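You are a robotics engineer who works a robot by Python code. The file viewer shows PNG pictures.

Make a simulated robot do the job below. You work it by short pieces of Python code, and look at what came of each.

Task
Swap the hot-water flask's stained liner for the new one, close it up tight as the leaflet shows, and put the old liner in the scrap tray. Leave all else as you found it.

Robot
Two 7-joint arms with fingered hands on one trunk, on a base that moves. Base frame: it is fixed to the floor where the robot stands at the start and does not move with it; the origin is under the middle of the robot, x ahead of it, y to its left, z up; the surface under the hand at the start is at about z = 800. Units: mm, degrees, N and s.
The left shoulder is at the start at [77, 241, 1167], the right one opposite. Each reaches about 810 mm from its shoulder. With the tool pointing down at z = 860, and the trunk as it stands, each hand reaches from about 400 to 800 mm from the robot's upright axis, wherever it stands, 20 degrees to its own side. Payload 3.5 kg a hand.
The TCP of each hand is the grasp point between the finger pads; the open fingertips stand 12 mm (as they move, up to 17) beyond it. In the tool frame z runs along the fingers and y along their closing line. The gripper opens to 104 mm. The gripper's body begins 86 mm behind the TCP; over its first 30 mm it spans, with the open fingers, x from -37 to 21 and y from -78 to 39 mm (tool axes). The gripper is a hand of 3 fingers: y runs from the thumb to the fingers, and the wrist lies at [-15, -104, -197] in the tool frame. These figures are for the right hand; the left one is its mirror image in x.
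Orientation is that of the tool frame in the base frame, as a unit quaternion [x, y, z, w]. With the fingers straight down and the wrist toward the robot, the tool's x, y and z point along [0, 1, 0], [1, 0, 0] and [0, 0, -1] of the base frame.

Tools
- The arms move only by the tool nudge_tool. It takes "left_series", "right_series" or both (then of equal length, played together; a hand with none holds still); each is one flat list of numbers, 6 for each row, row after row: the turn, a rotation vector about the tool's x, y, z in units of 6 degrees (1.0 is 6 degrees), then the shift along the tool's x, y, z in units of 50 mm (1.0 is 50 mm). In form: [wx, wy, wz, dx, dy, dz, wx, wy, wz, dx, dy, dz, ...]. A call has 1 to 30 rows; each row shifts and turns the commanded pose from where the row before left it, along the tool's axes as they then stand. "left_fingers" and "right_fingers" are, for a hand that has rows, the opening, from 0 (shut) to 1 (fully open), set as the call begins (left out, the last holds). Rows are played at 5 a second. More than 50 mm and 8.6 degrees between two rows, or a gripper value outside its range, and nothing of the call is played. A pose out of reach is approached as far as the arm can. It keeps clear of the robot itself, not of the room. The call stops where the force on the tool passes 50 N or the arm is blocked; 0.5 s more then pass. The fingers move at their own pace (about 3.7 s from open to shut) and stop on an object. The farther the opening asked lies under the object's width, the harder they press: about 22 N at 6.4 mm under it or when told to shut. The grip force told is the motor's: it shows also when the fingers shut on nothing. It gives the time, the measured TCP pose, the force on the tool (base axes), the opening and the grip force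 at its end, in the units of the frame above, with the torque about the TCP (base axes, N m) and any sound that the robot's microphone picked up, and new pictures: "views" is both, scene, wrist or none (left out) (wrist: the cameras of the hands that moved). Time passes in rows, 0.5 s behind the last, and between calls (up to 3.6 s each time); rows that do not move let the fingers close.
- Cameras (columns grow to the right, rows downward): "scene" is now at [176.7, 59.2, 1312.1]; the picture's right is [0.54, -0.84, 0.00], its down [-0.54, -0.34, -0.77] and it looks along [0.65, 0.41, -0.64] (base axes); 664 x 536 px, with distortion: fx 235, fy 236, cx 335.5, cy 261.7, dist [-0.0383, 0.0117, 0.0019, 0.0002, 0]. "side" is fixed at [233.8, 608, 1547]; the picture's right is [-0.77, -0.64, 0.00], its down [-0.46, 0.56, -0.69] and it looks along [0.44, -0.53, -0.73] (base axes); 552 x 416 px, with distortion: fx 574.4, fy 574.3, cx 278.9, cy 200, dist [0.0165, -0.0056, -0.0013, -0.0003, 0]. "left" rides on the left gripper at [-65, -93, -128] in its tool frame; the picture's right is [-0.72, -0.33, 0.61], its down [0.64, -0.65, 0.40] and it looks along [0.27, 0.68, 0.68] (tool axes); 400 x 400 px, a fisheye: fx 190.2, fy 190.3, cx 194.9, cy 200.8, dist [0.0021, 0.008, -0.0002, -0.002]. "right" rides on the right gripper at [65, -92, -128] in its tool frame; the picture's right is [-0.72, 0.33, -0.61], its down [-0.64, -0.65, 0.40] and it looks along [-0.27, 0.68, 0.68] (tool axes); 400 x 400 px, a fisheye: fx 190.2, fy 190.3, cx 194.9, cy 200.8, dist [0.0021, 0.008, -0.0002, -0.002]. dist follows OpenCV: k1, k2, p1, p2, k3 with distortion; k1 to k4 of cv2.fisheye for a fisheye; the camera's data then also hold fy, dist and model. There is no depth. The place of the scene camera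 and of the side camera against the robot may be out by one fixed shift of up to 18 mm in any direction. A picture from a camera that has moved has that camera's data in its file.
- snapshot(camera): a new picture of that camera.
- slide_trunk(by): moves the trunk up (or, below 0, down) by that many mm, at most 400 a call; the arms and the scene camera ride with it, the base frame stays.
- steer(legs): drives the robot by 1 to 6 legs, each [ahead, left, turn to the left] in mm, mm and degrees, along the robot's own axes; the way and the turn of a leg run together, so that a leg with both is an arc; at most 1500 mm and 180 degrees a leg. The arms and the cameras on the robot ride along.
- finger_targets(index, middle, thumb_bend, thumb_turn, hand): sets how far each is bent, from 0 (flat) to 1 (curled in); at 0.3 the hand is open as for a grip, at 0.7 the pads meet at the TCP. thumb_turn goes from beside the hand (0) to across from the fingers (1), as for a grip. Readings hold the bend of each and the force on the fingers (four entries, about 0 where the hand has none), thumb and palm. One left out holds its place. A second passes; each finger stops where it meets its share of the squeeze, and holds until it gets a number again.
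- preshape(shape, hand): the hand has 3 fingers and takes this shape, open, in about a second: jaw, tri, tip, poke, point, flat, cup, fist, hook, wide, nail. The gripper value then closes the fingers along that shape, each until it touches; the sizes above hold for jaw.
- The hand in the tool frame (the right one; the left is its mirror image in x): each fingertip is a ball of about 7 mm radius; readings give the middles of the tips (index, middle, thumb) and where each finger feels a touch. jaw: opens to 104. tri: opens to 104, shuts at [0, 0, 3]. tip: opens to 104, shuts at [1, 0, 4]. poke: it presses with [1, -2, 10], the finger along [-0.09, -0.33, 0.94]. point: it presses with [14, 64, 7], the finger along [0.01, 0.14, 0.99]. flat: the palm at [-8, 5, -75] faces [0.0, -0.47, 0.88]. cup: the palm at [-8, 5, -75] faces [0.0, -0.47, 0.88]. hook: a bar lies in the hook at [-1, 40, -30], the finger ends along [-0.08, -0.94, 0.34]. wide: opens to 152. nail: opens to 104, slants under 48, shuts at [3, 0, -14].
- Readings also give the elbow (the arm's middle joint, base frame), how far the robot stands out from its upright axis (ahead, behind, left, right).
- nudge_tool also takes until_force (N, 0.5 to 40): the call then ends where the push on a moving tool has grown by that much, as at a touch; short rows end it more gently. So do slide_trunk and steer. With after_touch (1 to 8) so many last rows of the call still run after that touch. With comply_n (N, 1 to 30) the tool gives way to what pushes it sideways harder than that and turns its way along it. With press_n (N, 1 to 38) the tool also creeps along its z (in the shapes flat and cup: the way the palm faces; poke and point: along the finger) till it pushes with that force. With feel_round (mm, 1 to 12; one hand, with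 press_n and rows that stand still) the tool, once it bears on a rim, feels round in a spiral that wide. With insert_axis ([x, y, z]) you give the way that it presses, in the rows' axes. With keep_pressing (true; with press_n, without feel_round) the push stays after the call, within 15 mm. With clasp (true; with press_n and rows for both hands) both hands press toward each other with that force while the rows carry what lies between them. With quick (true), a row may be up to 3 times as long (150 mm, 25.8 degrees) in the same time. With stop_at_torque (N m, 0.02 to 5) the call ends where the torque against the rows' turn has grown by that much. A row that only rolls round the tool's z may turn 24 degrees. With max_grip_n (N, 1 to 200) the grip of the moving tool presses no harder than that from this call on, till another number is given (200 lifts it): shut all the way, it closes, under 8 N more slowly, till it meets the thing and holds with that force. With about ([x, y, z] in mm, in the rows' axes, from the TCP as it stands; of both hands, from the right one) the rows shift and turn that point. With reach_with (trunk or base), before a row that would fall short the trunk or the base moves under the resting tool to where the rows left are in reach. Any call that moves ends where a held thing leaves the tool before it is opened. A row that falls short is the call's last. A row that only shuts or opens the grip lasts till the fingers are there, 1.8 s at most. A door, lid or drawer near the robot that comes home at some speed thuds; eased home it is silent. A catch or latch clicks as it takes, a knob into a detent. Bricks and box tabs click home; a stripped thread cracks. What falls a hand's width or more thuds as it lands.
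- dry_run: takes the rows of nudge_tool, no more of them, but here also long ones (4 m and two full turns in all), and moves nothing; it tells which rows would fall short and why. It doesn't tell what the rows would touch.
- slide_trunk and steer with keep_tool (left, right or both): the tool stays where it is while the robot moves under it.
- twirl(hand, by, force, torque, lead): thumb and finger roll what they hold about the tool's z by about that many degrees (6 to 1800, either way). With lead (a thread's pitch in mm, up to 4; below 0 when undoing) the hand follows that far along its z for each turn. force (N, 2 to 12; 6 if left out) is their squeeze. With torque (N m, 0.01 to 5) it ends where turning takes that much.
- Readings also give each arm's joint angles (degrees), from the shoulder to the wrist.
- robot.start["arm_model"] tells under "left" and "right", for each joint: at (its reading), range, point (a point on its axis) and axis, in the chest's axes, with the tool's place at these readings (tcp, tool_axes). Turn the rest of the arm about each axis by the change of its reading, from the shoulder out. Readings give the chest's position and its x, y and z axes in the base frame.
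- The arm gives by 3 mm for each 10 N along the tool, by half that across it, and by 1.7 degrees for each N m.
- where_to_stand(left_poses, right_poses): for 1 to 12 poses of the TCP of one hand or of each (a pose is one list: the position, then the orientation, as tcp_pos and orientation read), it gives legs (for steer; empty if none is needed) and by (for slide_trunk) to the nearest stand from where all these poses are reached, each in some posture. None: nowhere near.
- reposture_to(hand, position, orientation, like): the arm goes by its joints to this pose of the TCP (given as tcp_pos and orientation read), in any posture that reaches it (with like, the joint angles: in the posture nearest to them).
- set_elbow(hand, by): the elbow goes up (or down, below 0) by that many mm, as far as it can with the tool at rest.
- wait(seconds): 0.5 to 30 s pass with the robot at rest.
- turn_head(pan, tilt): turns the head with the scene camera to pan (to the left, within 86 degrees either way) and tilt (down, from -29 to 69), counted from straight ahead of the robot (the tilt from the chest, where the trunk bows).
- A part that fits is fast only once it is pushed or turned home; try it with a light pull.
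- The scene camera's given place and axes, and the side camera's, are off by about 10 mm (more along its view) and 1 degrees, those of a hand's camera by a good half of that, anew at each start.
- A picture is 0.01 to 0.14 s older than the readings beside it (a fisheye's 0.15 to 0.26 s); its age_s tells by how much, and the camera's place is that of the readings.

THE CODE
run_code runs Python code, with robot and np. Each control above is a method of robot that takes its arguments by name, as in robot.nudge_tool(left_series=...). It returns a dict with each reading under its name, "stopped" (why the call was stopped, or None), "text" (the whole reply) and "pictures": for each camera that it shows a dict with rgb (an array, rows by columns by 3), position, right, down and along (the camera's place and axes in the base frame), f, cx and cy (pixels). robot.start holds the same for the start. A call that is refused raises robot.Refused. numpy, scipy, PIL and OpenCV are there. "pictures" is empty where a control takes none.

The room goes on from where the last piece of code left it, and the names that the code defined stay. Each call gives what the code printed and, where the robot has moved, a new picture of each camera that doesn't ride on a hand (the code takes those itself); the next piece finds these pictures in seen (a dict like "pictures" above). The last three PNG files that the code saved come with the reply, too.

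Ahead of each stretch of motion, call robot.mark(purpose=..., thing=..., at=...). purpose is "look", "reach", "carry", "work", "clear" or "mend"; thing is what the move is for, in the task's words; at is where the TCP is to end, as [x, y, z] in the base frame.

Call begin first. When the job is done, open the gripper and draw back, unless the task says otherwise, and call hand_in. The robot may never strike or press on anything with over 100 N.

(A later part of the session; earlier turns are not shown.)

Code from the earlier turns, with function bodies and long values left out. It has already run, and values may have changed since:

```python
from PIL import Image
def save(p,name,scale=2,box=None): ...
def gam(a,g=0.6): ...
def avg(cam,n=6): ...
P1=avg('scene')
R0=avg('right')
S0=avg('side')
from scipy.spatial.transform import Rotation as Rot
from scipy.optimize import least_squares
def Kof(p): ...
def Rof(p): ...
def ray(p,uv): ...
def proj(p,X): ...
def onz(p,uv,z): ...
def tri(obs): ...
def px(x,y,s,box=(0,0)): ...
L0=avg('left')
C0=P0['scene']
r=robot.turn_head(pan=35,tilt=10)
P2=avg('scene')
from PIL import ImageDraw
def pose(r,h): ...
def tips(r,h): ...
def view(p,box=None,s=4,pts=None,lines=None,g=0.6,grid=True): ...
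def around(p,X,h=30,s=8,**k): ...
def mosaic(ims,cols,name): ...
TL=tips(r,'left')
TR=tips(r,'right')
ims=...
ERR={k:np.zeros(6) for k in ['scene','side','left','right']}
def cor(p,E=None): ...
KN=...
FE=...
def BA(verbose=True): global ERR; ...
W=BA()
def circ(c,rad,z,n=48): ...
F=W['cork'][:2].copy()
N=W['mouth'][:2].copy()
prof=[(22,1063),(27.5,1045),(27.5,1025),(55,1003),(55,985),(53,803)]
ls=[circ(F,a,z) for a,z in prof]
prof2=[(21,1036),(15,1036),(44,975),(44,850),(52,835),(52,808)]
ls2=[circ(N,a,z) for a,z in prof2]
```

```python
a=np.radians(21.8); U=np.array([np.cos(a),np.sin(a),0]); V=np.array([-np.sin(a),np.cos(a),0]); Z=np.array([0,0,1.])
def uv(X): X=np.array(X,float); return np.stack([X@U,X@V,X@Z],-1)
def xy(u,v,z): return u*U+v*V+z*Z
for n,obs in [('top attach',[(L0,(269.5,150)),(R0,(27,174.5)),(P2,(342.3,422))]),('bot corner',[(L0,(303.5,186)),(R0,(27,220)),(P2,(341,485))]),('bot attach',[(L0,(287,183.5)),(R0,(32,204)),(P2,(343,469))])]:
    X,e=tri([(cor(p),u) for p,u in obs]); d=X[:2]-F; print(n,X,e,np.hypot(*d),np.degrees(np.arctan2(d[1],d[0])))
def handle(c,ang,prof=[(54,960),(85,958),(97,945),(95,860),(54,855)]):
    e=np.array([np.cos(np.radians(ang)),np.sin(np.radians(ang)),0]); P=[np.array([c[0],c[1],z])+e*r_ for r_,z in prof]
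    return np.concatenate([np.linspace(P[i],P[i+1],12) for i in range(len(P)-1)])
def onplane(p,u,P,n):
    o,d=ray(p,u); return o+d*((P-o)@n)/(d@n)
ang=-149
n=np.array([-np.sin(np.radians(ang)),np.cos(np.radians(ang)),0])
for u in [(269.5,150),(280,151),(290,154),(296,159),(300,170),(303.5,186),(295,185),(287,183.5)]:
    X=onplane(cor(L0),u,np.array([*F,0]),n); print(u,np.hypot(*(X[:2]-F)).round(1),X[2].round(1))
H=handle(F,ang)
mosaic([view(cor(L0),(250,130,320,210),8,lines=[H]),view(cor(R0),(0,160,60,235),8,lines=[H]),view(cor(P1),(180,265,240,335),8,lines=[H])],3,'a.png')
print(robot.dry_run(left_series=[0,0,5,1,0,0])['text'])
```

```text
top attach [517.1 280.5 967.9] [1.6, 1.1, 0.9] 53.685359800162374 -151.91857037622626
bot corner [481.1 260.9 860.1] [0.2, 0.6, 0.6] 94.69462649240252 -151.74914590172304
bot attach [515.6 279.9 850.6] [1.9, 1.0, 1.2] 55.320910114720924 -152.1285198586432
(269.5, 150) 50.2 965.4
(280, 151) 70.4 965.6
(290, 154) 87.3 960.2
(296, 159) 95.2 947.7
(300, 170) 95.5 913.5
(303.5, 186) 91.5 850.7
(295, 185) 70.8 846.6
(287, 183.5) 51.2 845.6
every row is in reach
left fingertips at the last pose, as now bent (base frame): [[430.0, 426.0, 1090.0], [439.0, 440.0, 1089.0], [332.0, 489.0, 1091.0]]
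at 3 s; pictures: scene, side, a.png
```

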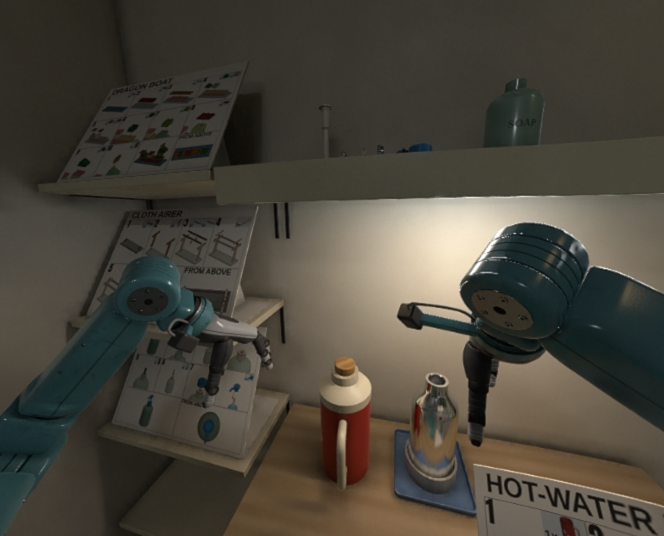

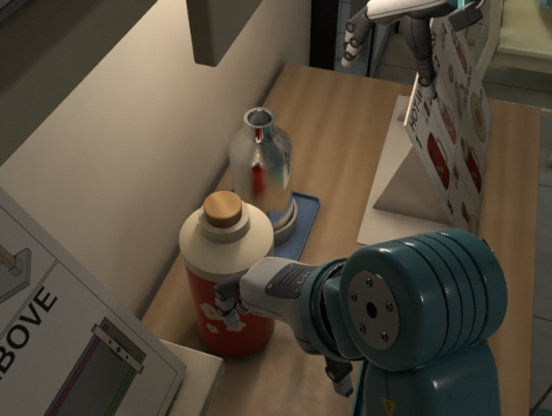

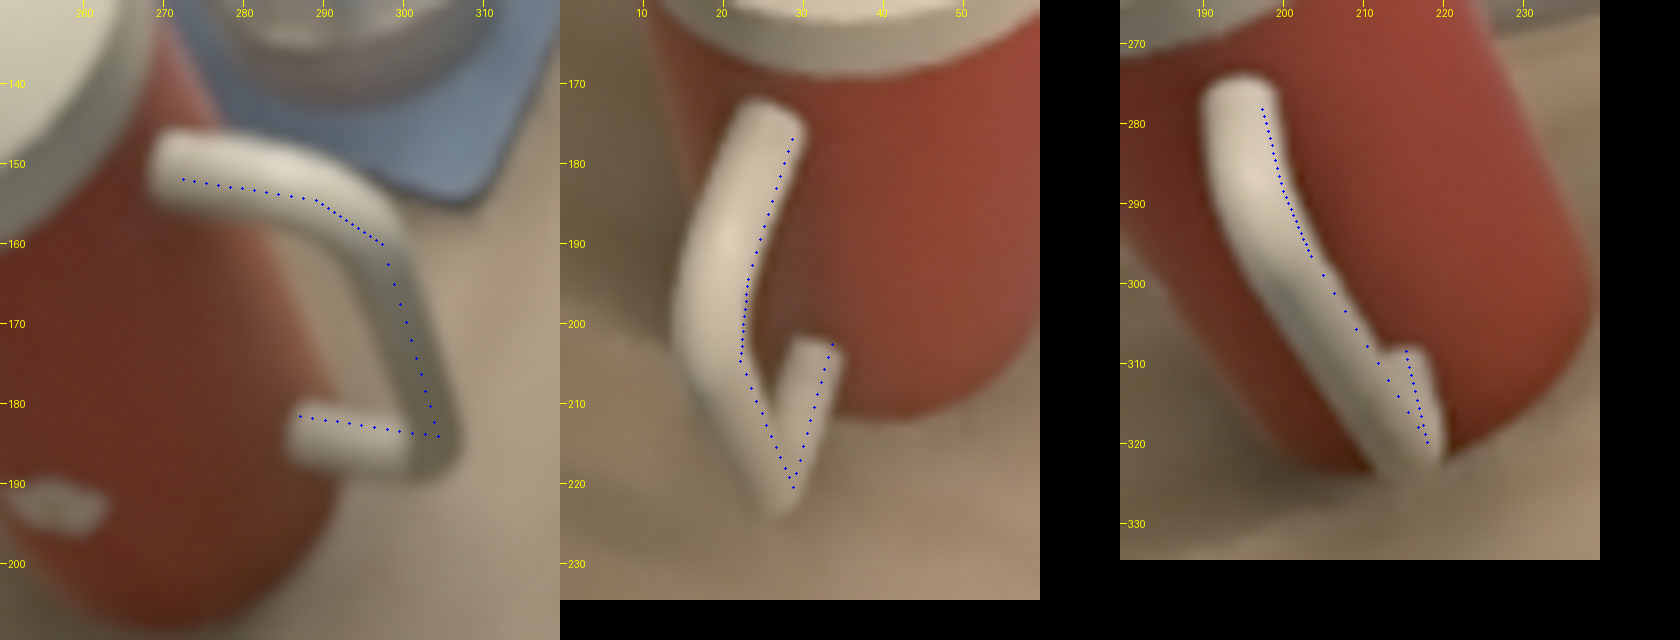

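```python
from scipy.spatial.transform import Slerp
from scipy.ndimage import gaussian_filter1d
ST=r
def hd(a): a=np.radians(a); return np.array([np.cos(a),np.sin(a),0.])
def Rdown(phi):
    y=hd(phi); z=-Z; return np.stack([np.cross(y,z),y,z],1)
def Rside(h,psi,tilt):
    t=np.radians(tilt); z=hd(psi)*np.cos(t)-Z*np.sin(t); y=hd(psi+(90 if h=='left' else -90)); return np.stack([np.cross(y,z),y,z],1)
def dense(start,wps,v,w,blend):
    P=[start]+[(np.array(p,float),R) for p,R in wps]; T=[0]
    for (p0,R0_),(p1,R1_) in zip(P[:-1],P[1:]):
        T.append(T[-1]+max(np.linalg.norm(p1-p0)/v,np.degrees(Rot.from_matrix(R0_.T@R1_).magnitude())/w,1e-3))
    n=600; t=np.linspace(0,T[-1],n)
    pos=np.stack([np.interp(t,T,[p[0][i] for p in P]) for i in range(3)],1)
    q=Slerp(T,Rot.from_matrix([p[1] for p in P]))(t).as_quat()
    for i in range(1,n):
        if q[i]@q[i-1]<0: q[i]*=-1
    A=np.hstack([pos,q])
    if blend>0 and len(wps)>1:
        E=np.vstack([2*A[0]-A[:0:-1],A,2*A[-1]-A[-2::-1]]); A=gaussian_filter1d(E,min(blend/T[-1]*n,n/4.5),axis=0)[n-1:2*n-1]
    return A,T[-1]
def ease(n,ramp=2.0):
    s=np.minimum(1,np.minimum(np.arange(n)+.7,n-np.arange(n)-.3)/(ramp+.7)); return np.cumsum(s)/s.sum(),s.sum()
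def torows(start,poses):
    rows=[];p0,R0_=start
    for p,R in poses:
        rows+=list(np.degrees(Rot.from_matrix(R0_.T@R).as_rotvec())/6)+list(R0_.T@(p-p0)/50); p0,R0_=p,R
    return [float(x) for x in rows]
def plan(left=None,right=None,v=30,w=7.5,blend=0.6,starts=None,nmin=1):
    D={}
    for h,wp in (('left',left),('right',right)):
        if wp is not None:
            s=(starts or {}).get(h) or pose(ST,h); D[h]=(s,)+dense(s,wp,v,w,blend)
    Tm=max(d[2] for d in D.values()); n=nmin
    while ease(n)[1]<Tm: n+=1
    s=ease(n)[0]; out={};PS={}
    for h,(st,A,_) in D.items():
        B=np.stack([np.interp(s,np.linspace(0,1,len(A)),A[:,i]) for i in range(7)],1)
        PS[h]=[(b[:3],Rot.from_quat(b[3:]).as_matrix()) for b in B]; out[h+'_series']=torows(st,PS[h])
    return out,PS
def brief(r,hs=('left','right')):
    print('t',r['t'],'stopped:',r['stopped'],'chest',r['chest position'])
    known=set(robot.start)
    for k in r:
        if k not in known: print('  *',k,':',r[k])
    for h in hs:
        p,R=pose(r,h)
        print(' ',h,p,'y',R[:,1].round(3).tolist(),'z',R[:,2].round(3).tolist(),'F',r[h+'_ft_force'],'T',np.round(r[h+'_torque'],2).tolist(),'w',r[h+'_grip_width'],'gf',r[h+'_finger_force'])
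        print('     q',r[h+'_joint angles'],'elb',r[h+'_elbow'],'ff',r[h+'_finger forces'],'tips',np.array(r[h+'_fingertips']).tolist())
def do(name,show=('left','right'),**k):
    global ST
    ST=getattr(robot,name)(**k)
    if show: brief(ST,show)
    return ST
def move(left=None,right=None,v=30,w=7.5,blend=0.6,hold=0,nmin=1,quiet=False,starts=None,**k):
    s,_=plan(left,right,v,w,blend,starts,nmin)
    for a_ in s: s[a_]+= [0.]*6*hold
    return do('nudge_tool',show=None if quiet else ('left','right'),**s,**k)
def dry(left=None,right=None,**k):
    s,_=plan(left,right,**k); n=len(list(s.values())[0])//6
    print(n,'rows:',robot.dry_run(**s)['text'])
def drypose(h,poses): print(robot.dry_run(**{h+'_series':torows(pose(ST,h),[(np.array(p,float),R) for p,R in poses])})['text'])
def snap(cam,n=4):
    p=avg(cam,n); p['cam']=cam; p['st']=ST; return p
AM=robot.start['arm_model']
def fk(h,q,st=None):
    st=st or ST; m=AM[h]; R=np.array(st['chest axes']).T; t=np.array(st['chest position'],float); pts=[];axs=[]
    for i in range(7):
        p=R@m['point'][i]+t; a_=R@m['axis'][i]; pts.append(p);axs.append(a_)
        Q=Rot.from_rotvec(a_*np.radians(q[i]-m['at'][i])).as_matrix(); R=Q@R; t=Q@(t-p)+p
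    return R@m['tcp']+t,R@np.array(m['tool_axes']).T,np.array(pts),np.array(axs)
def ik(h,q,p,R,st=None):
    q=np.array(q,float); lim=np.array(AM[h]['range'])
    for it in range(60):
        P,Q,pts,axs=fk(h,q,st); e=np.concatenate([(p-P)/300,Rot.from_matrix(R@Q.T).as_rotvec()])
        if np.linalg.norm(e)<5e-4: break
        J=np.vstack([np.cross(axs,P-pts).T/300,axs.T]); wgt=np.clip(np.minimum(q-lim[:,0],lim[:,1]-q)/15,0.03,1)
        dq=wgt*(J.T@np.linalg.solve((J*wgt)@J.T+1e-4*np.eye(6),e)); dq*=min(1,0.15/np.abs(dq).max())
        q=np.clip(q+np.degrees(dq),lim[:,0],lim[:,1])
    return q,np.linalg.norm(e)*300,pts
def sim(h,poses,q=None,every=1):
    q=ST[h+'_joint angles'] if q is None else q
    for i,(p,R) in enumerate(poses):
        q,e,pts=ik(h,q,np.array(p,float),R)
        if i%every==0 or i==len(poses)-1: print(i,'tcp',uv(p),'err',round(e,1),'q',q.round(0),'elbow',uv(pts[3]),'wrist',uv(pts[5]))
    return q
F3=np.array([*F,0.]); N3=np.array([*N,0.])
bar=F3+98*hd(-152)+935*Z; RH=Rside('right',55,15)
wpR=[((478,150,1085),Rside('right',70,50)),(bar-55*RH[:,2],RH)]
wpL=[((470,355,1108),Rdown(0)),(F3+1103*Z,Rdown(0))]
dry(left=wpL,right=wpR)
s,PS=plan(wpL,wpR); qR=sim('right',PS['right']+[(bar,RH)],every=2); qL=sim('left',PS['left'],every=4)
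print('turn range')
sim('left',[(F3+1046*Z,Rdown(p)) for p in range(0,-121,-20)],qL); sim('left',[(F3+1046*Z,Rdown(p)) for p in range(0,141,20)],qL)
drypose('left',[(F3+1046*Z,Rdown(p)) for p in [0,-30,-60,-80,-100,-60,0,30,60,80,100,120,140]])
```

```text
14 rows: every row is in reach
left fingertips at the last pose, as now bent (base frame): [[622.0, 300.0, 1100.0], [623.0, 317.0, 1099.0], [505.0, 306.0, 1101.0]]
right fingertips at the last pose, as now bent (base frame): [[498.0, 186.0, 954.0], [497.0, 182.0, 937.0], [400.0, 251.0, 949.0]]
0 tcp [ 493.5 -134.4 1128.7] err 0.0 q [ 100.   -2.  -60.   88.   49. -113.   73.] elbow [ 274.8 -328.1 1186.6] wrist [ 388.2 -113.  1325. ]
2 tcp [ 495.1 -108.5 1117. ] err 0.0 q [  94.   -3.  -58.   94.   43. -112.   84.] elbow [ 276.2 -324.6 1157. ] wrist [ 372.5 -106.8 1304.1]
4 tcp [ 497.1  -76.8 1102.5] err 0.0 q [  87.   -5.  -58.  100.   34. -109.   97.] elbow [ 274.5 -315.8 1119.5] wrist [ 352.6  -94.7 1272.4]
6 tcp [ 498.9  -45.3 1086.4] err 0.0 q [  80.   -6.  -61.  106.   24. -106.  110.] elbow [ 268.4 -303.2 1081.8] wrist [ 332.8  -76.6 1232.9]
8 tcp [ 498.4  -17.3 1045.9] err 0.1 q [ 70.  -6. -70. 109.   7. -99. 124.] elbow [ 250.3 -295.1 1032.7] wrist [ 308.7  -52.4 1159.2]
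10 tcp [497.1   9.4 996.2] err 0.0 q [ 61.  -7. -81. 106. -13. -91. 140.] elbow [ 224.6 -280.4  987.6] wrist [ 288.3  -20.9 1070.7]
12 tcp [496.   31.1 955.7] err 0.0 q [ 54.  -9. -89.  97. -30. -86. 156.] elbow [ 202.5 -256.9  959.2] wrist [277.2  10.1 997.4]
14 tcp [540.3  63.7 935. ] err 0.0 q [ 54. -18. -89.  77. -32. -77. 163.] elbow [ 209.1 -212.3  970.1] wrist [320.3  44.6 971.5]
0 tcp [ 510.7  234.7 1093.2] err 0.0 q [  24.   70.   29.  129.   78. -105.   29.] elbow [ 312.   445.  1085.4] wrist [ 419.4  287.6 1290.4]
4 tcp [ 548.3  182.7 1102.8] err 0.1 q [ 59.  73. -14. 123.  76. -98.  36.] elbow [ 350.   429.  1128.4] wrist [ 457.   235.5 1300. ]
8 tcp [ 592.4  127.  1106.2] err 0.0 q [  73.   57.  -26.  113.   65. -105.   35.] elbow [ 407.8  362.6 1113.2] wrist [ 501.1  179.7 1303.4]
12 tcp [ 634.7   77.8 1103.2] err 0.0 q [  79.   47.  -34.  102.   56. -103.   32.] elbow [ 436.4  310.2 1114.4] wrist [ 543.3  130.6 1300.4]
13 tcp [ 637.7   74.2 1103. ] err 0.1 q [  79.   46.  -34.  101.   56. -103.   32.] elbow [ 438.   306.5 1114.8] wrist [ 546.3  127.  1300.2]
turn range
0 tcp [ 637.7   74.2 1046. ] err 0.1 q [ 70.  49. -34. 105.  53. -96.  34.] elbow [ 423.4  322.5 1084.8] wrist [ 546.3  127.1 1243.2]
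1 tcp [ 637.7   74.2 1046. ] err 0.0 q [ 69.  50. -31. 100.  65. -90.  12.] elbow [ 419.4  331.5 1086.4] wrist [ 569.9  155.1 1243.2]
2 tcp [ 637.7   74.2 1046. ] err 0.0 q [ 71.  49. -30.  91.  77. -90. -12.] elbow [ 423.6  325.3 1089.7] wrist [ 601.6  173.4 1243.2]
3 tcp [ 637.7   74.2 1046. ] err 0.0 q [ 75.  45. -31.  79.  86. -95. -35.] elbow [ 434.5  305.8 1097.8] wrist [ 637.7  179.8 1243.2]
4 tcp [ 637.7   74.2 1046. ] err 0.0 q [  81.   40.  -34.   66.   91. -105.  -57.] elbow [ 448.   276.7 1114. ] wrist [ 673.8  173.4 1243.2]
5 tcp [ 637.7   74.2 1046. ] err 0.0 q [  89.   34.  -41.   49.   93. -114.  -80.] elbow [ 459.3  242.5 1142.8] wrist [ 705.5  155.  1243.2]
6 tcp [ 637.7   74.2 1046. ] err 0.1 q [ 106.   28.  -86.   27.  121. -115. -110.] elbow [ 461.9  199.9 1203. ] wrist [ 729.1  127.  1243.2]
0 tcp [ 637.7   74.2 1046. ] err 0.1 q [ 70.  49. -34. 105.  53. -96.  34.] elbow [ 423.4  322.5 1084.8] wrist [ 546.3  127.1 1243.2]
1 tcp [ 637.7   74.2 1046. ] err 0.0 q [  73.   45.  -38.  106.   42. -107.   53.] elbow [ 433.1  301.1 1086. ] wrist [ 533.8   92.6 1243.2]
2 tcp [ 637.7   74.2 1046. ] err 0.1 q [  81.   43.  -50.  103.   41. -115.   74.] elbow [ 444.6  285.9 1110.8] wrist [ 533.8   56.  1243.2]
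3 tcp [ 637.7   74.2 1046. ] err 0.1 q [ 100.   43.  -77.   96.   55. -115.  101.] elbow [ 452.6  277.1 1178. ] wrist [ 546.3   21.5 1243.2]
4 tcp [ 637.7   74.2 1046. ] err 0.1 q [ 112.   37.  -96.   86.   70. -115.  122.] elbow [ 454.1  247.6 1223.9] wrist [ 569.8   -6.5 1243.2]
5 tcp [ 637.7   74.2 1046. ] err 0.1 q [ 118.   29. -108.   74.   84. -115.  137.] elbow [ 451.9  211.5 1250.4] wrist [ 601.6  -24.9 1243.2]
6 tcp [ 637.7   74.2 1046. ] err 0.0 q [ 121.   21. -120.   59.  100. -115.  147.] elbow [ 447.6  173.2 1263.2] wrist [ 637.6  -31.2 1243.2]
7 tcp [ 637.7   74.2 1046. ] err 0.1 q [ 122.   11. -140.   41.  123. -115.  153.] elbow [ 440.6  128.7 1263.1] wrist [ 673.7  -24.9 1243.2]
every row is in reach
left fingertips at the last pose, as now bent (base frame): [[524.0, 348.0, 1043.0], [512.0, 335.0, 1042.0], [610.0, 268.0, 1044.0]]
at 3 s; pictures: scene, side
```

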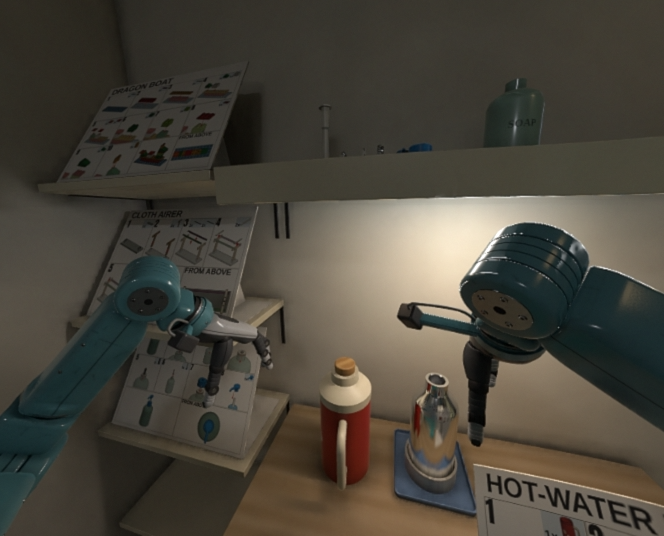

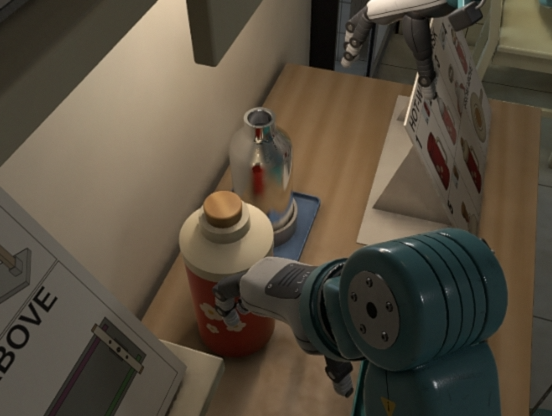

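```python
RH=Rside('right',57,20)
wpR=[((478,150,1088),Rside('right',70,52)),(bar-50*RH[:,2],RH)]
wpL=[((470,355,1106),Rdown(0)),(F3+1100*Z,Rdown(0))]
dry(left=wpL,right=wpR)
robot.mark(purpose="reach",thing="flask's handle and cork",at=(bar-50*RH[:,2]).tolist())
do('turn_head',show=None,pan=35,tilt=36)
move(left=wpL,right=wpR,v=25,w=6.5,left_fingers=0.66,right_fingers=0.48,hold=2)
L1=snap('left');R1=snap('right');C1=snap('scene');S1=snap('side')
def flaskmodel(c,ang=-152,cork=True,sh=True,dz=0):
    l=[circ(c,53.5,804),handle(c,ang,[(54,968),(72,968),(89,963),(98,951),(95,858),(54,851)])]
    if cork: l+=[circ(c,22.5,1066)]
    if sh: l+=[circ(c,a_,z+dz) for a_,z in [(28,1048),(28,1030),(56.5,1009),(56.5,990)]]
    return l
mosaic([view(cor(L1),s=2.2,lines=flaskmodel(F),pts=tips(ST,'left')),view(cor(R1),s=2.2,lines=flaskmodel(F),pts=np.vstack([tips(ST,'left'),tips(ST,'right')]))],2,'a.png')
```

```text
14 rows: every row is in reach
left fingertips at the last pose, as now bent (base frame): [[623.0, 300.0, 1097.0], [624.0, 317.0, 1096.0], [506.0, 306.0, 1098.0]]
right fingertips at the last pose, as now bent (base frame): [[504.0, 192.0, 957.0], [502.0, 188.0, 940.0], [404.0, 253.0, 951.0]]
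t 7.7 stopped: None chest [57.0, 0.8, 1170.7]
  * left_mean force : [0.04, -0.49, 0.03]
  * right_mean force : [0.14, -0.32, -0.25]
  * left joints allow a turn about the tool's z of : [100.0, -80.0]
  * right joints allow a turn about the tool's z of : [50.0, -240.0]
  left [ 564.   307.7 1100.5] y [1.0, -0.001, 0.0] z [0.0, 0.0, -1.0] F [1.0, 0.2, 0.6] T [0.01, -0.01, 0.0] w 69.2 gf 0.2
     q [-22.2, 134.8, 32.1, 101.2, 100.4, -46.8, 43.8] elb [210.6, 444.8, 1344.1] ff [0.0, 0.0, 0.0, 0.0, 0.0, 0.0] tips [[-5.3, 40.7, 3.4], [11.1, 41.9, 4.0], [0.0, -42.1, 2.6]]
  right [451.8 220.4 953.2] y [0.837, -0.547, -0.0] z [0.515, 0.788, -0.337] F [-0.7, 0.0, 0.3] T [0.0, -0.01, 0.01] w 49.5 gf 0.0
     q [60.3, -10.2, -92.0, 95.3, -21.5, -87.7, 158.7] elb [304.5, -158.8, 985.2] ff [0.1, 0.0, 0.0, 0.0, 0.0, 0.0] tips [[6.0, 31.9, 4.5], [-11.8, 32.5, 3.9], [0.3, -32.8, 2.7]]
at 8 s; pictures: scene, side, a.png
```

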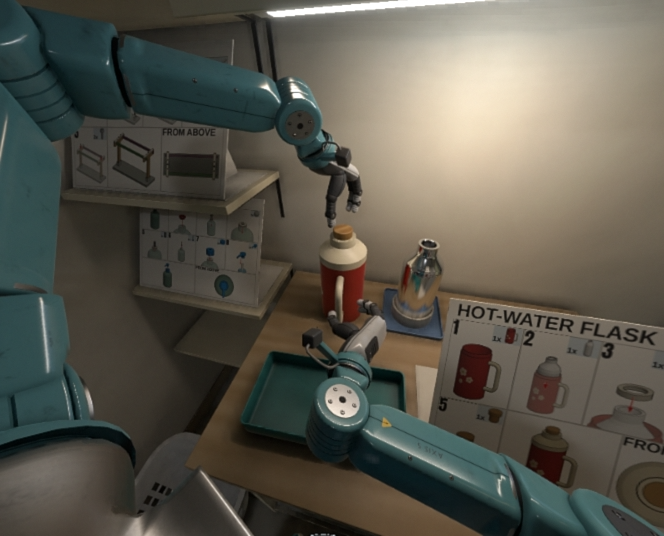

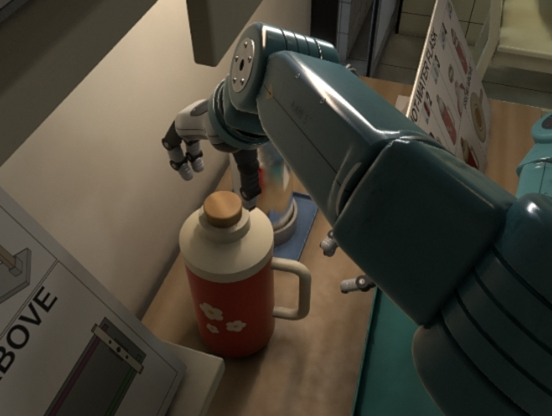

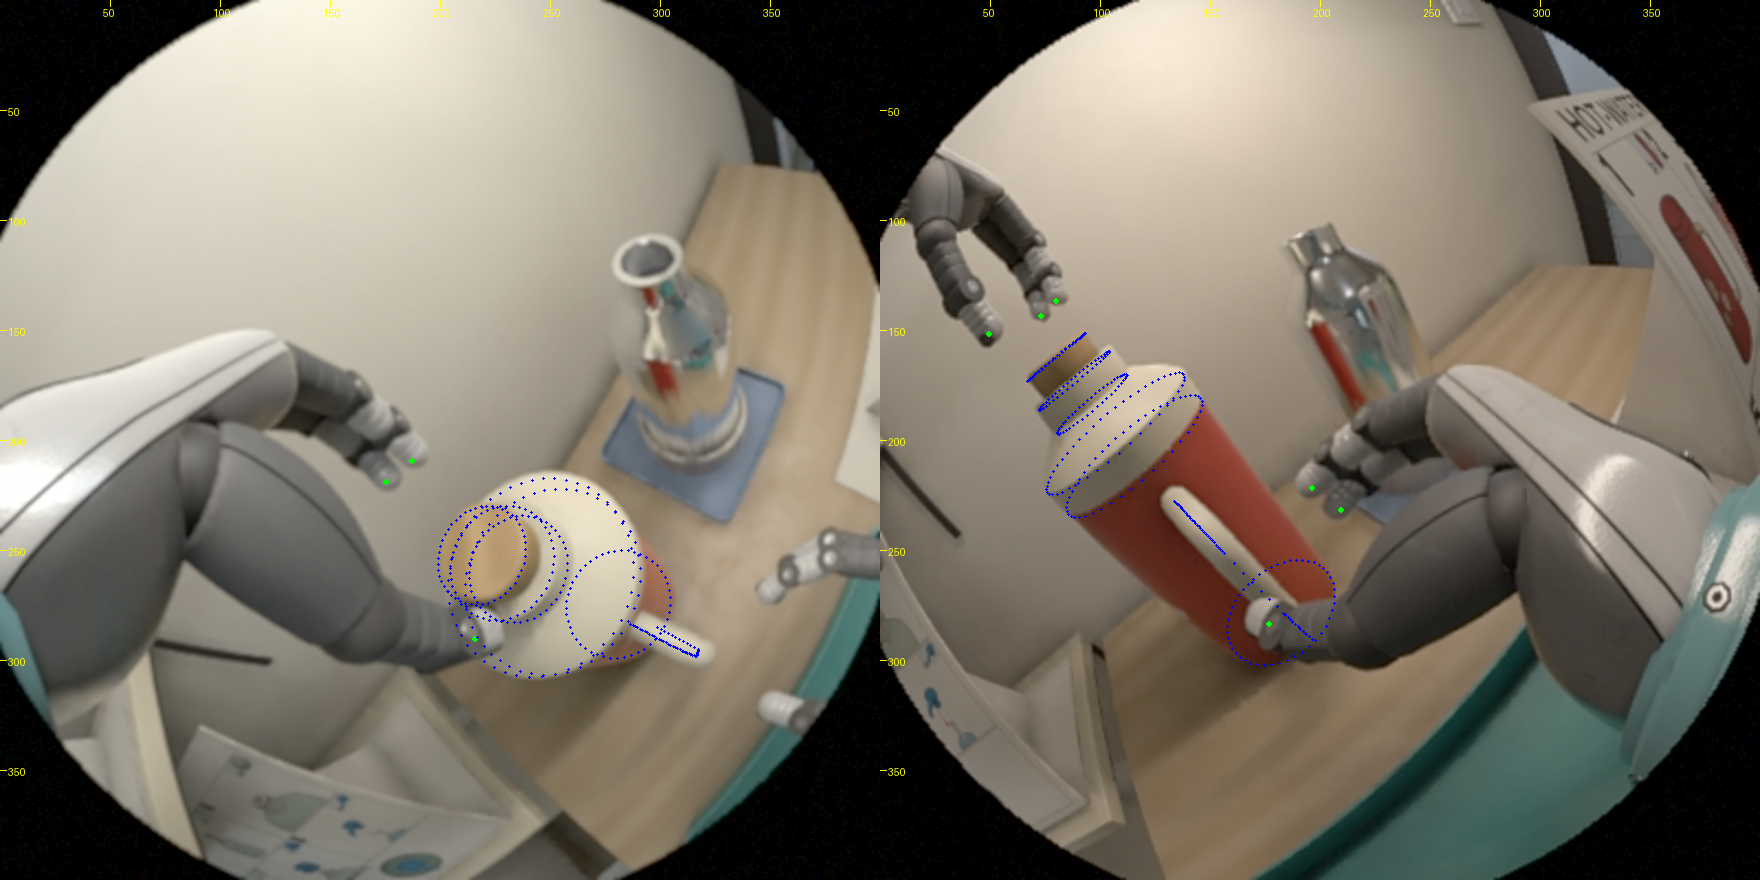

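```python
TL1=tips(ST,'left');TR1=tips(ST,'right');A=np.vstack([TL1,TR1])
mosaic([view(cor(L1),(160,190,380,335),6,pts=A)],1,'a.png')
mosaic([view(cor(R1),(30,90,250,310),6,pts=A)],1,'b.png')
mosaic([view(cor(S1),(160,140,380,370),4,pts=A),view(cor(C1),(305,190,400,335),6.3,pts=A)],2,'c.png')
for n,p in [('L1',L1),('R1',R1),('S1',S1),('C1',C1)]:
    print(n,proj(cor(p),A).round(1).tolist()); print({k:proj(cor(p),W[k])[0].round(1).tolist() for k in ['cork','mouth','tableFR','tableFL','lfTL','blueNL','blueNR','blueFL']})
```

```text
L1 [[187.0, 209.3], [175.4, 218.9], [215.5, 290.4], [347.2, 270.6], [350.5, 270.6], [348.6, 321.7]]
{'cork': [218.4, 252.2], 'mouth': [293.7, 119.5], 'tableFR': [327.7, 74.1], 'tableFL': [194.2, 302.9], 'lfTL': [448.2, 141.9], 'blueNL': [329.0, 238.2], 'blueNR': [356.7, 176.4], 'blueFL': [272.7, 208.1]}
R1 [[79.9, 136.5], [72.8, 143.2], [49.1, 151.5], [196.1, 221.5], [209.3, 231.6], [176.4, 283.2]]
{'cork': [80.6, 162.8], 'mouth': [192.9, 107.6], 'tableFR': [299.6, 120.9], 'tableFL': [101.7, 292.6], 'lfTL': [294.2, 49.0], 'blueNL': [241.3, 245.5], 'blueNR': [289.1, 189.4], 'blueFL': [198.0, 216.7]}
S1 [[196.3, 167.4], [185.3, 175.2], [247.4, 203.1], [325.9, 246.3], [329.8, 252.5], [346.8, 286.8]]
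{'cork': [222.3, 204.7], 'mouth': [259.0, 117.7], 'tableFR': [285.1, 63.2], 'tableFL': [89.7, 420.6], 'lfTL': [403.9, 124.8], 'blueNL': [293.2, 268.4], 'blueNR': [319.9, 198.3], 'blueFL': [205.4, 244.0]}
C1 [[353.8, 209.4], [348.0, 207.8], [330.8, 222.6], [359.8, 302.5], [361.0, 310.0], [331.9, 314.6]]
{'cork': [342.8, 228.8], 'mouth': [428.6, 243.3], 'tableFR': [576.1, 310.6], 'tableFL': [295.7, 270.8], 'lfTL': [450.4, 297.5], 'blueNL': [381.2, 327.9], 'blueNR': [441.7, 336.5], 'blueFL': [385.2, 288.2]}
at 8 s; pictures: a.png, b.png, c.png
```

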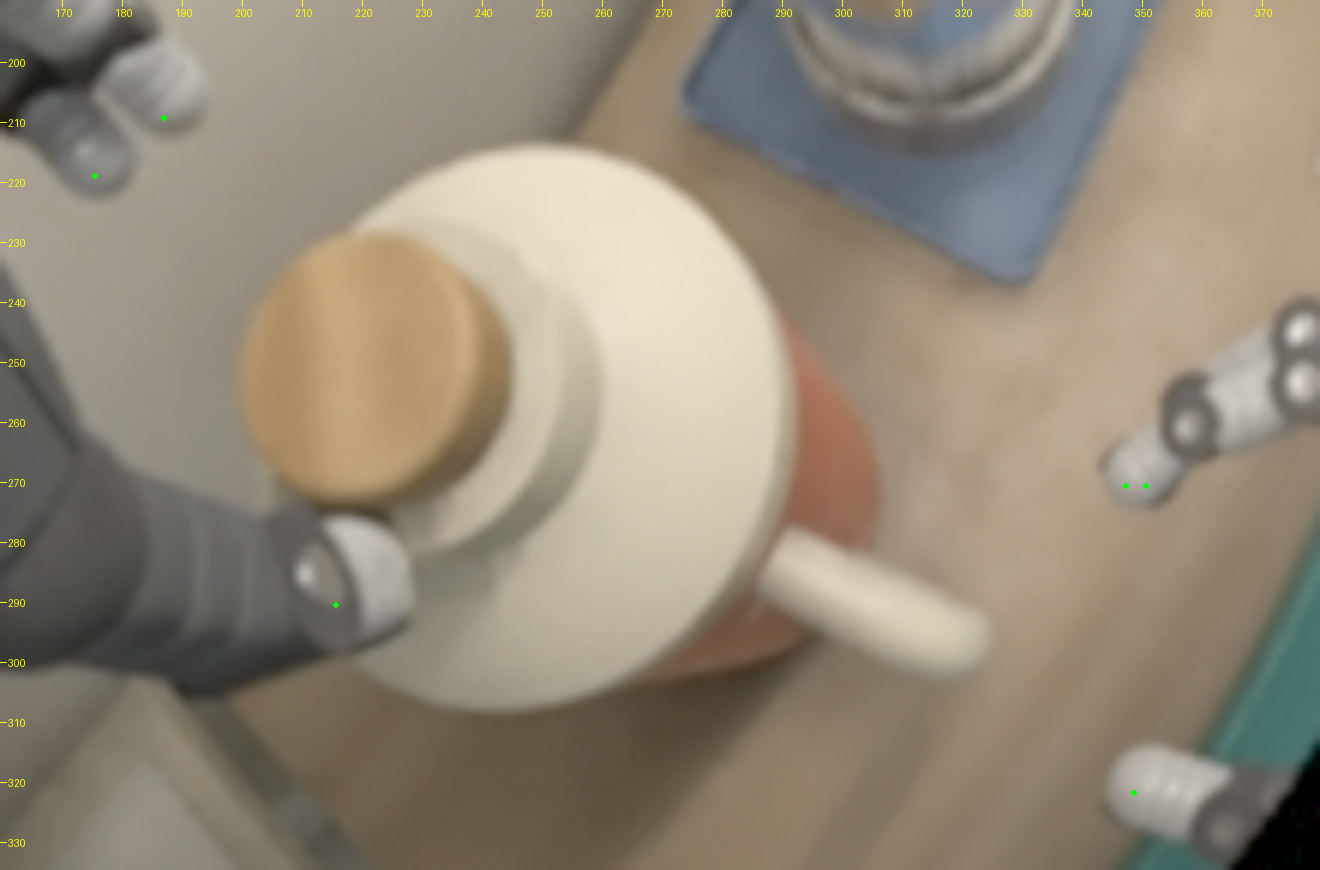

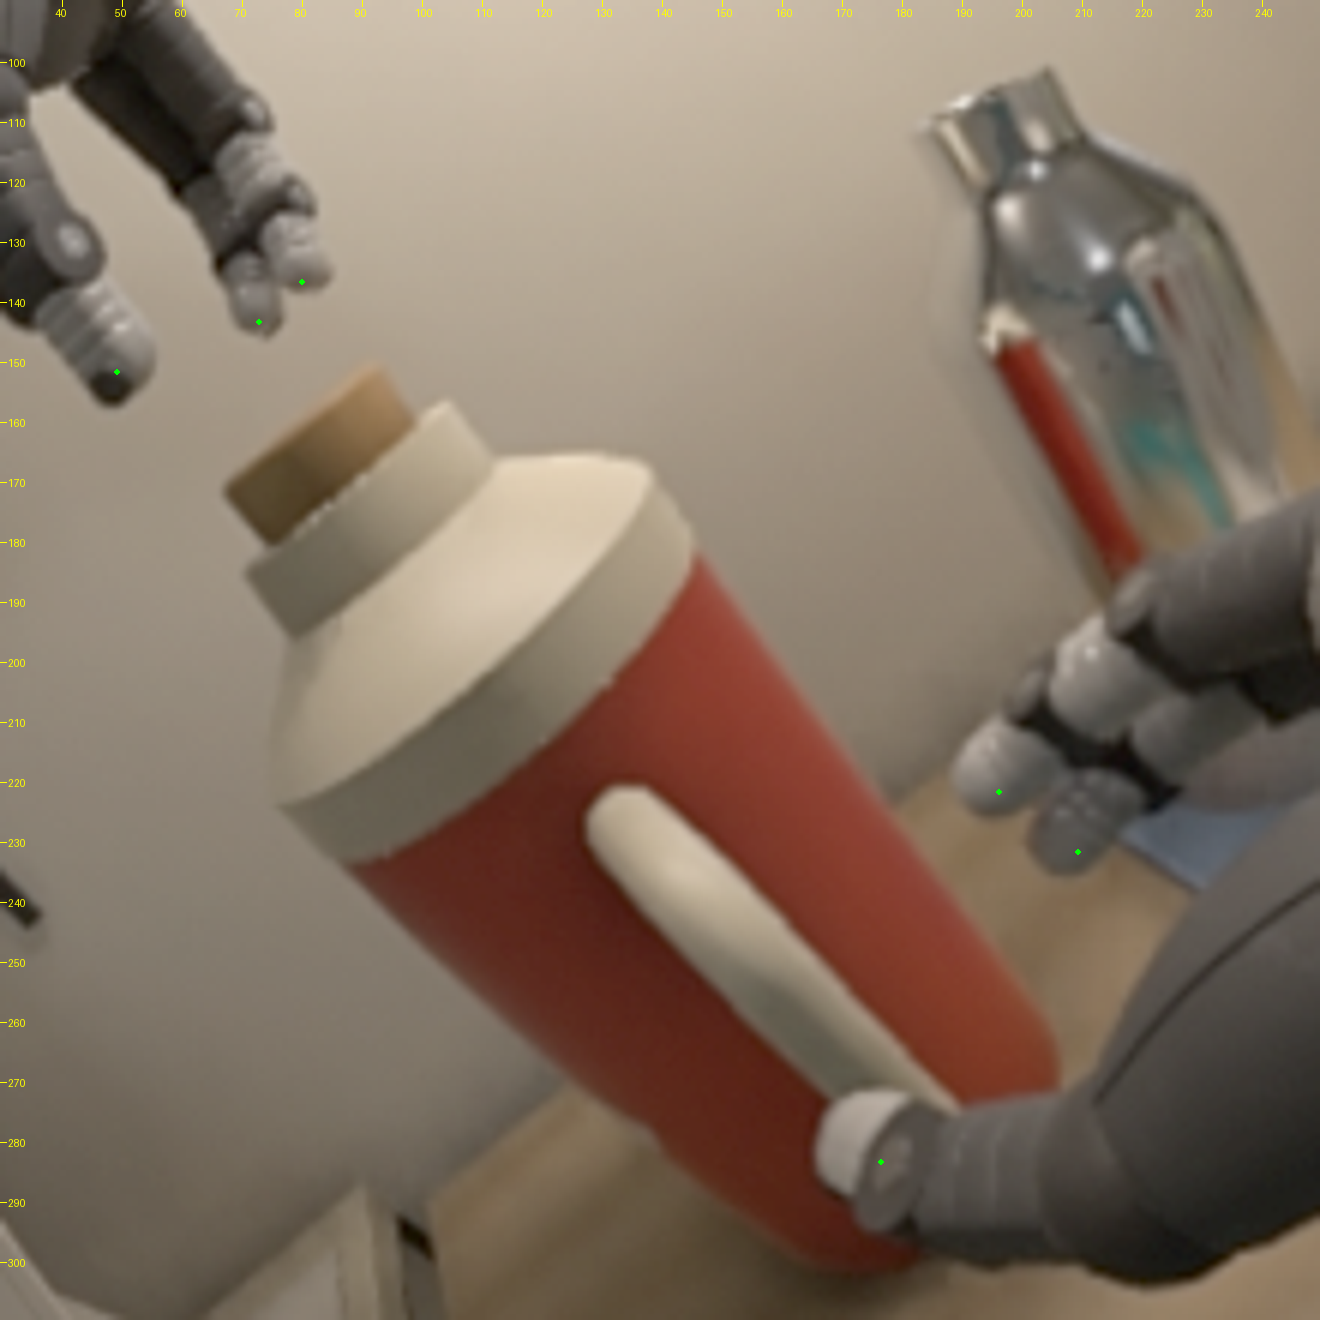

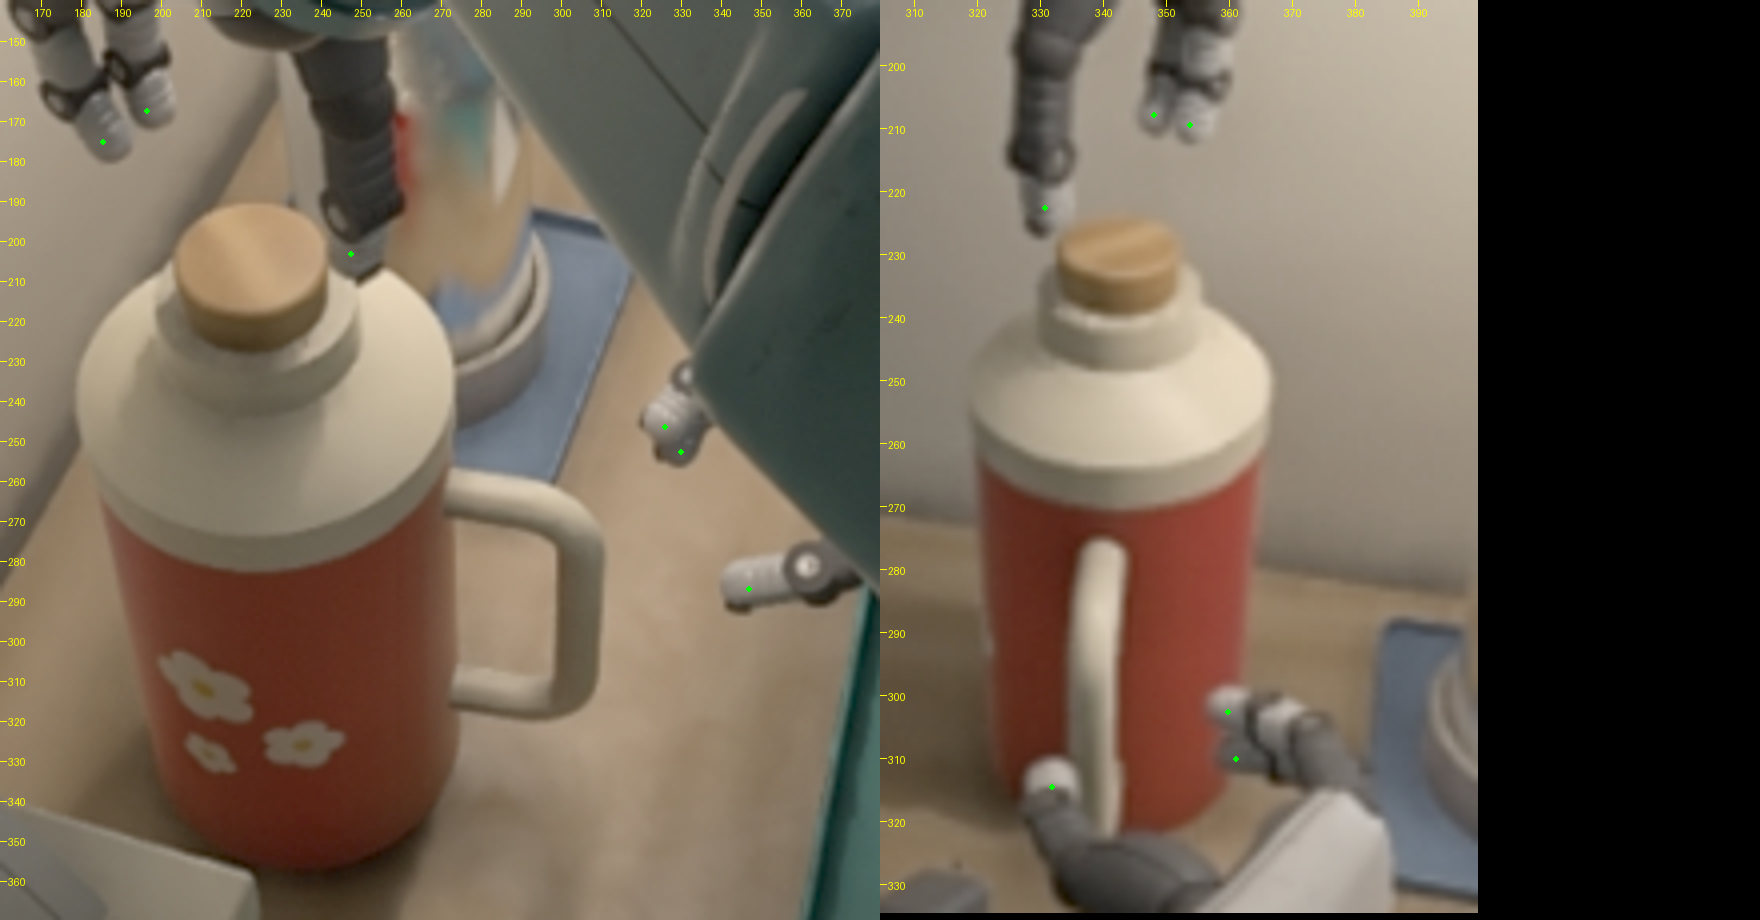

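```python
KN+=[(L1,TL1[0],(187,206)),(L1,TL1[1],(175.5,216.3)),(L1,TL1[2],(219,286)),(L1,TR1[0],(349,268)),(L1,TR1[2],(350.5,320.5)),
(R1,TL1[0],(80,134.3)),(R1,TL1[1],(72.3,141.3)),(R1,TL1[2],(49,150.5)),(R1,TR1[0],(195,218.5)),(R1,TR1[1],(207.5,229)),(R1,TR1[2],(174,281)),
(S1,TL1[0],(198,166.5)),(S1,TL1[1],(186.5,174.5)),(S1,TL1[2],(249,202.5)),(S1,TR1[0],(326,245.5)),(S1,TR1[2],(346,285.5)),
(C1,TL1[0],(354.3,209)),(C1,TL1[1],(348,208)),(C1,TL1[2],(331,223)),(C1,TR1[0],(359.5,301.8)),(C1,TR1[2],(331.7,313.8))]
FE['cork']+=[(L1,(219,250.3)),(R1,(80,161)),(C1,(342.5,229))]
FE['mouth']+=[(L1,(294,117.8)),(R1,(193,106))]
FE['tableFR']+=[(L1,(328,74.5)),(R1,(298.5,120))]; FE['tableFL']+=[(R1,(100.5,290))]; FE['lfTL']+=[(R1,(294,47))]
FE['blueNL']+=[(L1,(329.7,236.7))];FE['blueFL']+=[(L1,(273.2,206.5))]
W=BA()
def fitcircs(sets,c0,fixc=False):
    # sets: list of ((r0,z0),[(pic,[uv..]),..]) on one vertical axis
    x0=list(c0)+[v for s in sets for v in s[0]]
    cs={id(p):cor(p) for s in sets for p,_ in s[1]}
    def f(x):
        res=[]
        for k,s in enumerate(sets):
            C=circ(c0 if fixc else x[:2],x[2+2*k],x[3+2*k],360)
            for p,us in s[1]:
                q=proj(cs[id(p)],C); t=np.roll(q,-1,0)-np.roll(q,1,0); t/=np.linalg.norm(t,axis=1)[:,None]
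                for u in us:
                    i=np.argmin(np.linalg.norm(q-u,axis=1)); d=np.array(u)-q[i]; res.append(d[0]*t[i,1]-d[1]*t[i,0])
        return np.array(res+list((x-x0)*0.02))
    s=least_squares(f,np.array(x0,float),loss='soft_l1'); print('centre',s.x[:2],'r,z',s.x[2:].reshape(-1,2).round(1).tolist(),'rms',np.sqrt(np.mean(s.fun**2)).round(2)); return s.x
pL=lambda l:[px(x,y,6,(160,190)) for x,y in l]; pR=lambda l:[px(x,y,6,(30,90)) for x,y in l]; pS=lambda l:[px(x,y,4,(160,140)) for x,y in l]
x=fitcircs([((22.5,1066),[(L1,pL([(240,375),(365,230),(470,340),(345,500),(275,275),(430,460),(270,465)])),(S1,pS([(174,262),(252,203),(328,260),(250,315)])),(R1,pR([(222,490),(378,362),(298,422)]))]),
((28,1048),[(L1,pL([(560,385),(525,487),(420,548),(420,218)])),(S1,pS([(155,305),(361,300),(258,372)])),(R1,pR([(243,572),(449,399)]))]),
((28,1030),[(L1,pL([(602,385),(565,495)])),(S1,pS([(258,412)])),(R1,pR([(295,638),(493,462),(405,562)]))]),
((56.5,1009),[(L1,pL([(540,142),(420,172),(660,178),(750,275),(782,400),(660,650),(500,711),(390,682)])),(S1,pS([(77,390),(455,385),(260,536),(130,487),(400,482),(130,283),(400,280)])),(R1,pR([(275,803),(652,470),(500,668)]))]),
((56.5,990),[(S1,pS([(260,572),(150,537),(380,533)])),(R1,pR([(350,866),(698,550),(545,742)]))]),
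((53.5,804),[(S1,pS([(310,869),(200,828),(400,838)])),(L1,pL([(881,480),(850,385),(760,660)])),(R1,pR([(850,1275),(1059,1070)]))])],F)
F=x[:2].copy();F3=np.array([*F,0.])
for ang in(-151,-152,-153):
    n=hd(ang+90); print(ang,[(np.hypot(*(X[:2]-F)).round(1),X[2].round(1)) for X in [onplane(cor(S1),u,F3,n) for u in pS([(450,491),(520,497),(560,512),(581,550),(579,620),(575,680),(540,698),(455,686)])]])
for z in (950,960): 
    X=onz(cor(L1),px(945,640,6,(160,190)),z)-F3; print(np.hypot(X[0],X[1]),np.degrees(np.arctan2(X[1],X[0])))
```

```text
rms 0.6708041192824324
scene [2.67, 2.92, -4.05, 0.75, 0.04, -0.71]
side [-4.72, 5.86, -8.12, 0.23, 0.24, -0.4]
left [-1.25, 2.79, 13.4, -0.5, -0.24, 0.13]
right [0.33, -8.31, 4.62, 0.25, -0.3, -0.05]
shift [-4.19, -9.41, 3.08]
cork [ 564.8  305.8 1064.2] [0.2, 0.2, 0.9, 0.9, 0.5, 0.2, 0.1, 0.8, 0.3]
mouth [ 657.6  133.6 1037.2] [0.1, 0.4, 0.7, 0.4, 0.6, 0.2, 0.4]
trayFR [453.9  82.7 841.9] [1.9, 1.1, 0.4, 0.3]
trayFL [331.3 347.5 847. ] [0.5, 0.3, 1.1]
trayNL [204.4 291.9 839.2] [2.0, 1.1, 0.3]
trayNR [322.4  23.2 842.9] [0.9, 1.9, 0.7]
tableFL [613.  529.7 811.3] [1.4, 0.8, 1.4, 1.1, 1.3]
tableFR [ 933.1 -266.2  805. ] [0.6, 0.5, 0.6, 0.5, 0.9]
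lfbase [512.5  66.7 805.7] [0.3, 0.7, 0.4, 0.3, 0.4]
lfTL [ 475.5   51.8 1065.2] [0.6, 1.0, 0.2, 0.4, 0.3]
lfBL [337.4  -5.7 805.3] [0.2, 0.2, 0.1]
blueNL [559.2 177.8 810.5] [0.5, 0.6, 0.5, 0.2, 0.4, 0.6]
blueNR [611.2  36.4 820.3] [0.4, 0.2, 0.6]
blueFL [699.  231.5 816.4] [1.1, 0.3, 0.5, 0.1, 0.8]
shelfLowB [629.3 560.8 816. ] [0.4, 0.3, 0.4, 0.6]
shelfUpB [ 618.6  549.4 1142.5] [0.2, 0.2, 0.2]
valance [ 396.5  450.9 1398.2] [0.4, 0.1]
[('left', [0.7, -0.5]), ('left', [2.0, -0.8]), ('left', [-0.4, -3.4]), ('right', [-0.8, -3.4]), ('right', [-2.0, -1.4]), ('right', [0.2, -2.4]), ('side', [0.2, -0.6]), ('side', [0.2, -1.4]), ('side', [0.6, -0.2]), ('side', [0.3, 0.7]), ('scene', [-0.2, 1.0]), ('scene', [-0.5, 0.5]), ('scene', [-0.0, -0.5]), ('scene', [-1.1, -0.2]), ('scene', [-0.7, -2.0]), ('scene', [-0.0, 0.9]), ('scene', [0.4, 0.8]), ('scene', [0.1, 0.2]), ('scene', [0.6, -0.3]), ('scene', [0.0, -0.9]), ('scene', [0.5, -0.2]), ('scene', [0.5, -0.3]), ('scene', [0.1, -0.8]), ('left', [0.4, 1.4]), ('left', [0.3, 0.9]), ('left', [-2.5, 2.1]), ('left', [-0.8, 1.1]), ('left', [-0.5, -0.1]), ('right', [-0.5, 1.2]), ('right', [0.1, 1.0]), ('right', [-0.3, -0.3]), ('right', [0.6, 1.2]), ('right', [1.3, 0.8]), ('right', [1.8, 0.3]), ('side', [-1.3, 0.7]), ('side', [-0.8, 0.4]), ('side', [-1.2, 0.3]), ('side', [-0.3, 0.5]), ('side', [0.5, 0.9]), ('scene', [-0.7, 0.4]), ('scene', [-0.2, -0.1]), ('scene', [-0.3, -0.4]), ('scene', [0.1, 0.5]), ('scene', [0.1, 0.5])]
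centre [564.8 305.5] r,z [[22.2, 1066.3], [29.9, 1049.5], [30.1, 1031.4], [58.1, 1010.1], [57.3, 991.3], [57.8, 810.5]] rms 0.6
-151 [(np.float64(56.6), np.float64(966.2)), (np.float64(79.1), np.float64(968.2)), (np.float64(91.9), np.float64(963.3)), (np.float64(99.1), np.float64(944.5)), (np.float64(99.4), np.float64(904.6)), (np.float64(98.9), np.float64(867.6)), (np.float64(86.9), np.float64(852.6)), (np.float64(56.5), np.float64(851.9))]
-152 [(np.float64(56.8), np.float64(967.5)), (np.float64(79.3), np.float64(970.1)), (np.float64(92.1), np.float64(965.5)), (np.float64(99.3), np.float64(947.0)), (np.float64(99.6), np.float64(907.2)), (np.float64(99.1), np.float64(870.3)), (np.float64(87.1), np.float64(855.1)), (np.float64(56.7), np.float64(853.5))]
-153 [(np.float64(57.0), np.float64(968.9)), (np.float64(79.6), np.float64(972.0)), (np.float64(92.4), np.float64(967.8)), (np.float64(99.5), np.float64(949.5)), (np.float64(99.9), np.float64(909.9)), (np.float64(99.4), np.float64(873.1)), (np.float64(87.3), np.float64(857.5)), (np.float64(56.9), np.float64(855.2))]
96.97503783722426 -151.72181560258028
97.18735863239354 -151.44090779506365
at 8 s; pictures: none, as the robot has not moved
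```

```python
F0=F.copy(); HA=-151.7
bar=F3+99*hd(HA)+932*Z
def topgrip(c,z,phi): R=Rdown(phi); return (np.array([c[0],c[1],z])-1.4*R[:,0],R)
gl=topgrip(F,1063,0)
robot.mark(purpose="reach",thing="flask's handle and cork",at=gl[0].tolist())
print(gl[0],bar)
move(left=[gl],right=[(bar,RH)],v=12,hold=2)
L2=snap('left');R2=snap('right')
mosaic([view(cor(L2),(130,160,380,360),3.5),view(cor(R2),(0,100,250,350),3.5)],2,'a.png')
```

```text
[ 564.8  304.1 1063. ] [477.6 258.6 932. ]
t 9.6 stopped: None chest [57.1, 0.7, 1170.4]
  * left_mean force : [-0.04, -0.52, -0.04]
  * right_mean force : [0.4, 0.02, -0.06]
  * left joints allow a turn about the tool's z of : [110.0, -80.0]
  * right joints allow a turn about the tool's z of : [20.0, -200.0]
  left [ 566.4  302.8 1063.7] y [1.0, -0.001, 0.0] z [0.0, 0.0, -1.0] F [0.7, -0.4, -0.3] T [0.0, 0.01, 0.0] w 69.2 gf 0.0
     q [-25.1, 135.3, 29.8, 103.8, 94.6, -42.0, 49.7] elb [223.8, 442.1, 1340.7] ff [0.0, 0.1, 0.0, 0.0, 0.1, 0.0] tips [[-5.3, 40.7, 3.4], [11.1, 41.9, 4.0], [0.0, -42.1, 2.6]]
  right [477.3 258.  931.1] y [0.838, -0.545, -0.004] z [0.509, 0.786, -0.351] F [0.4, 0.4, -0.2] T [-0.03, -0.02, 0.04] w 49.5 gf 0.0
     q [56.9, -17.1, -88.8, 79.6, -24.4, -78.1, 158.4] elb [283.3, -122.7, 980.5] ff [0.0, 0.0, 0.0, 0.0, 0.0, 0.1] tips [[6.0, 31.9, 4.5], [-11.8, 32.5, 3.9], [0.3, -32.8, 2.7]]
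at 10 s; pictures: scene, side, a.png
```

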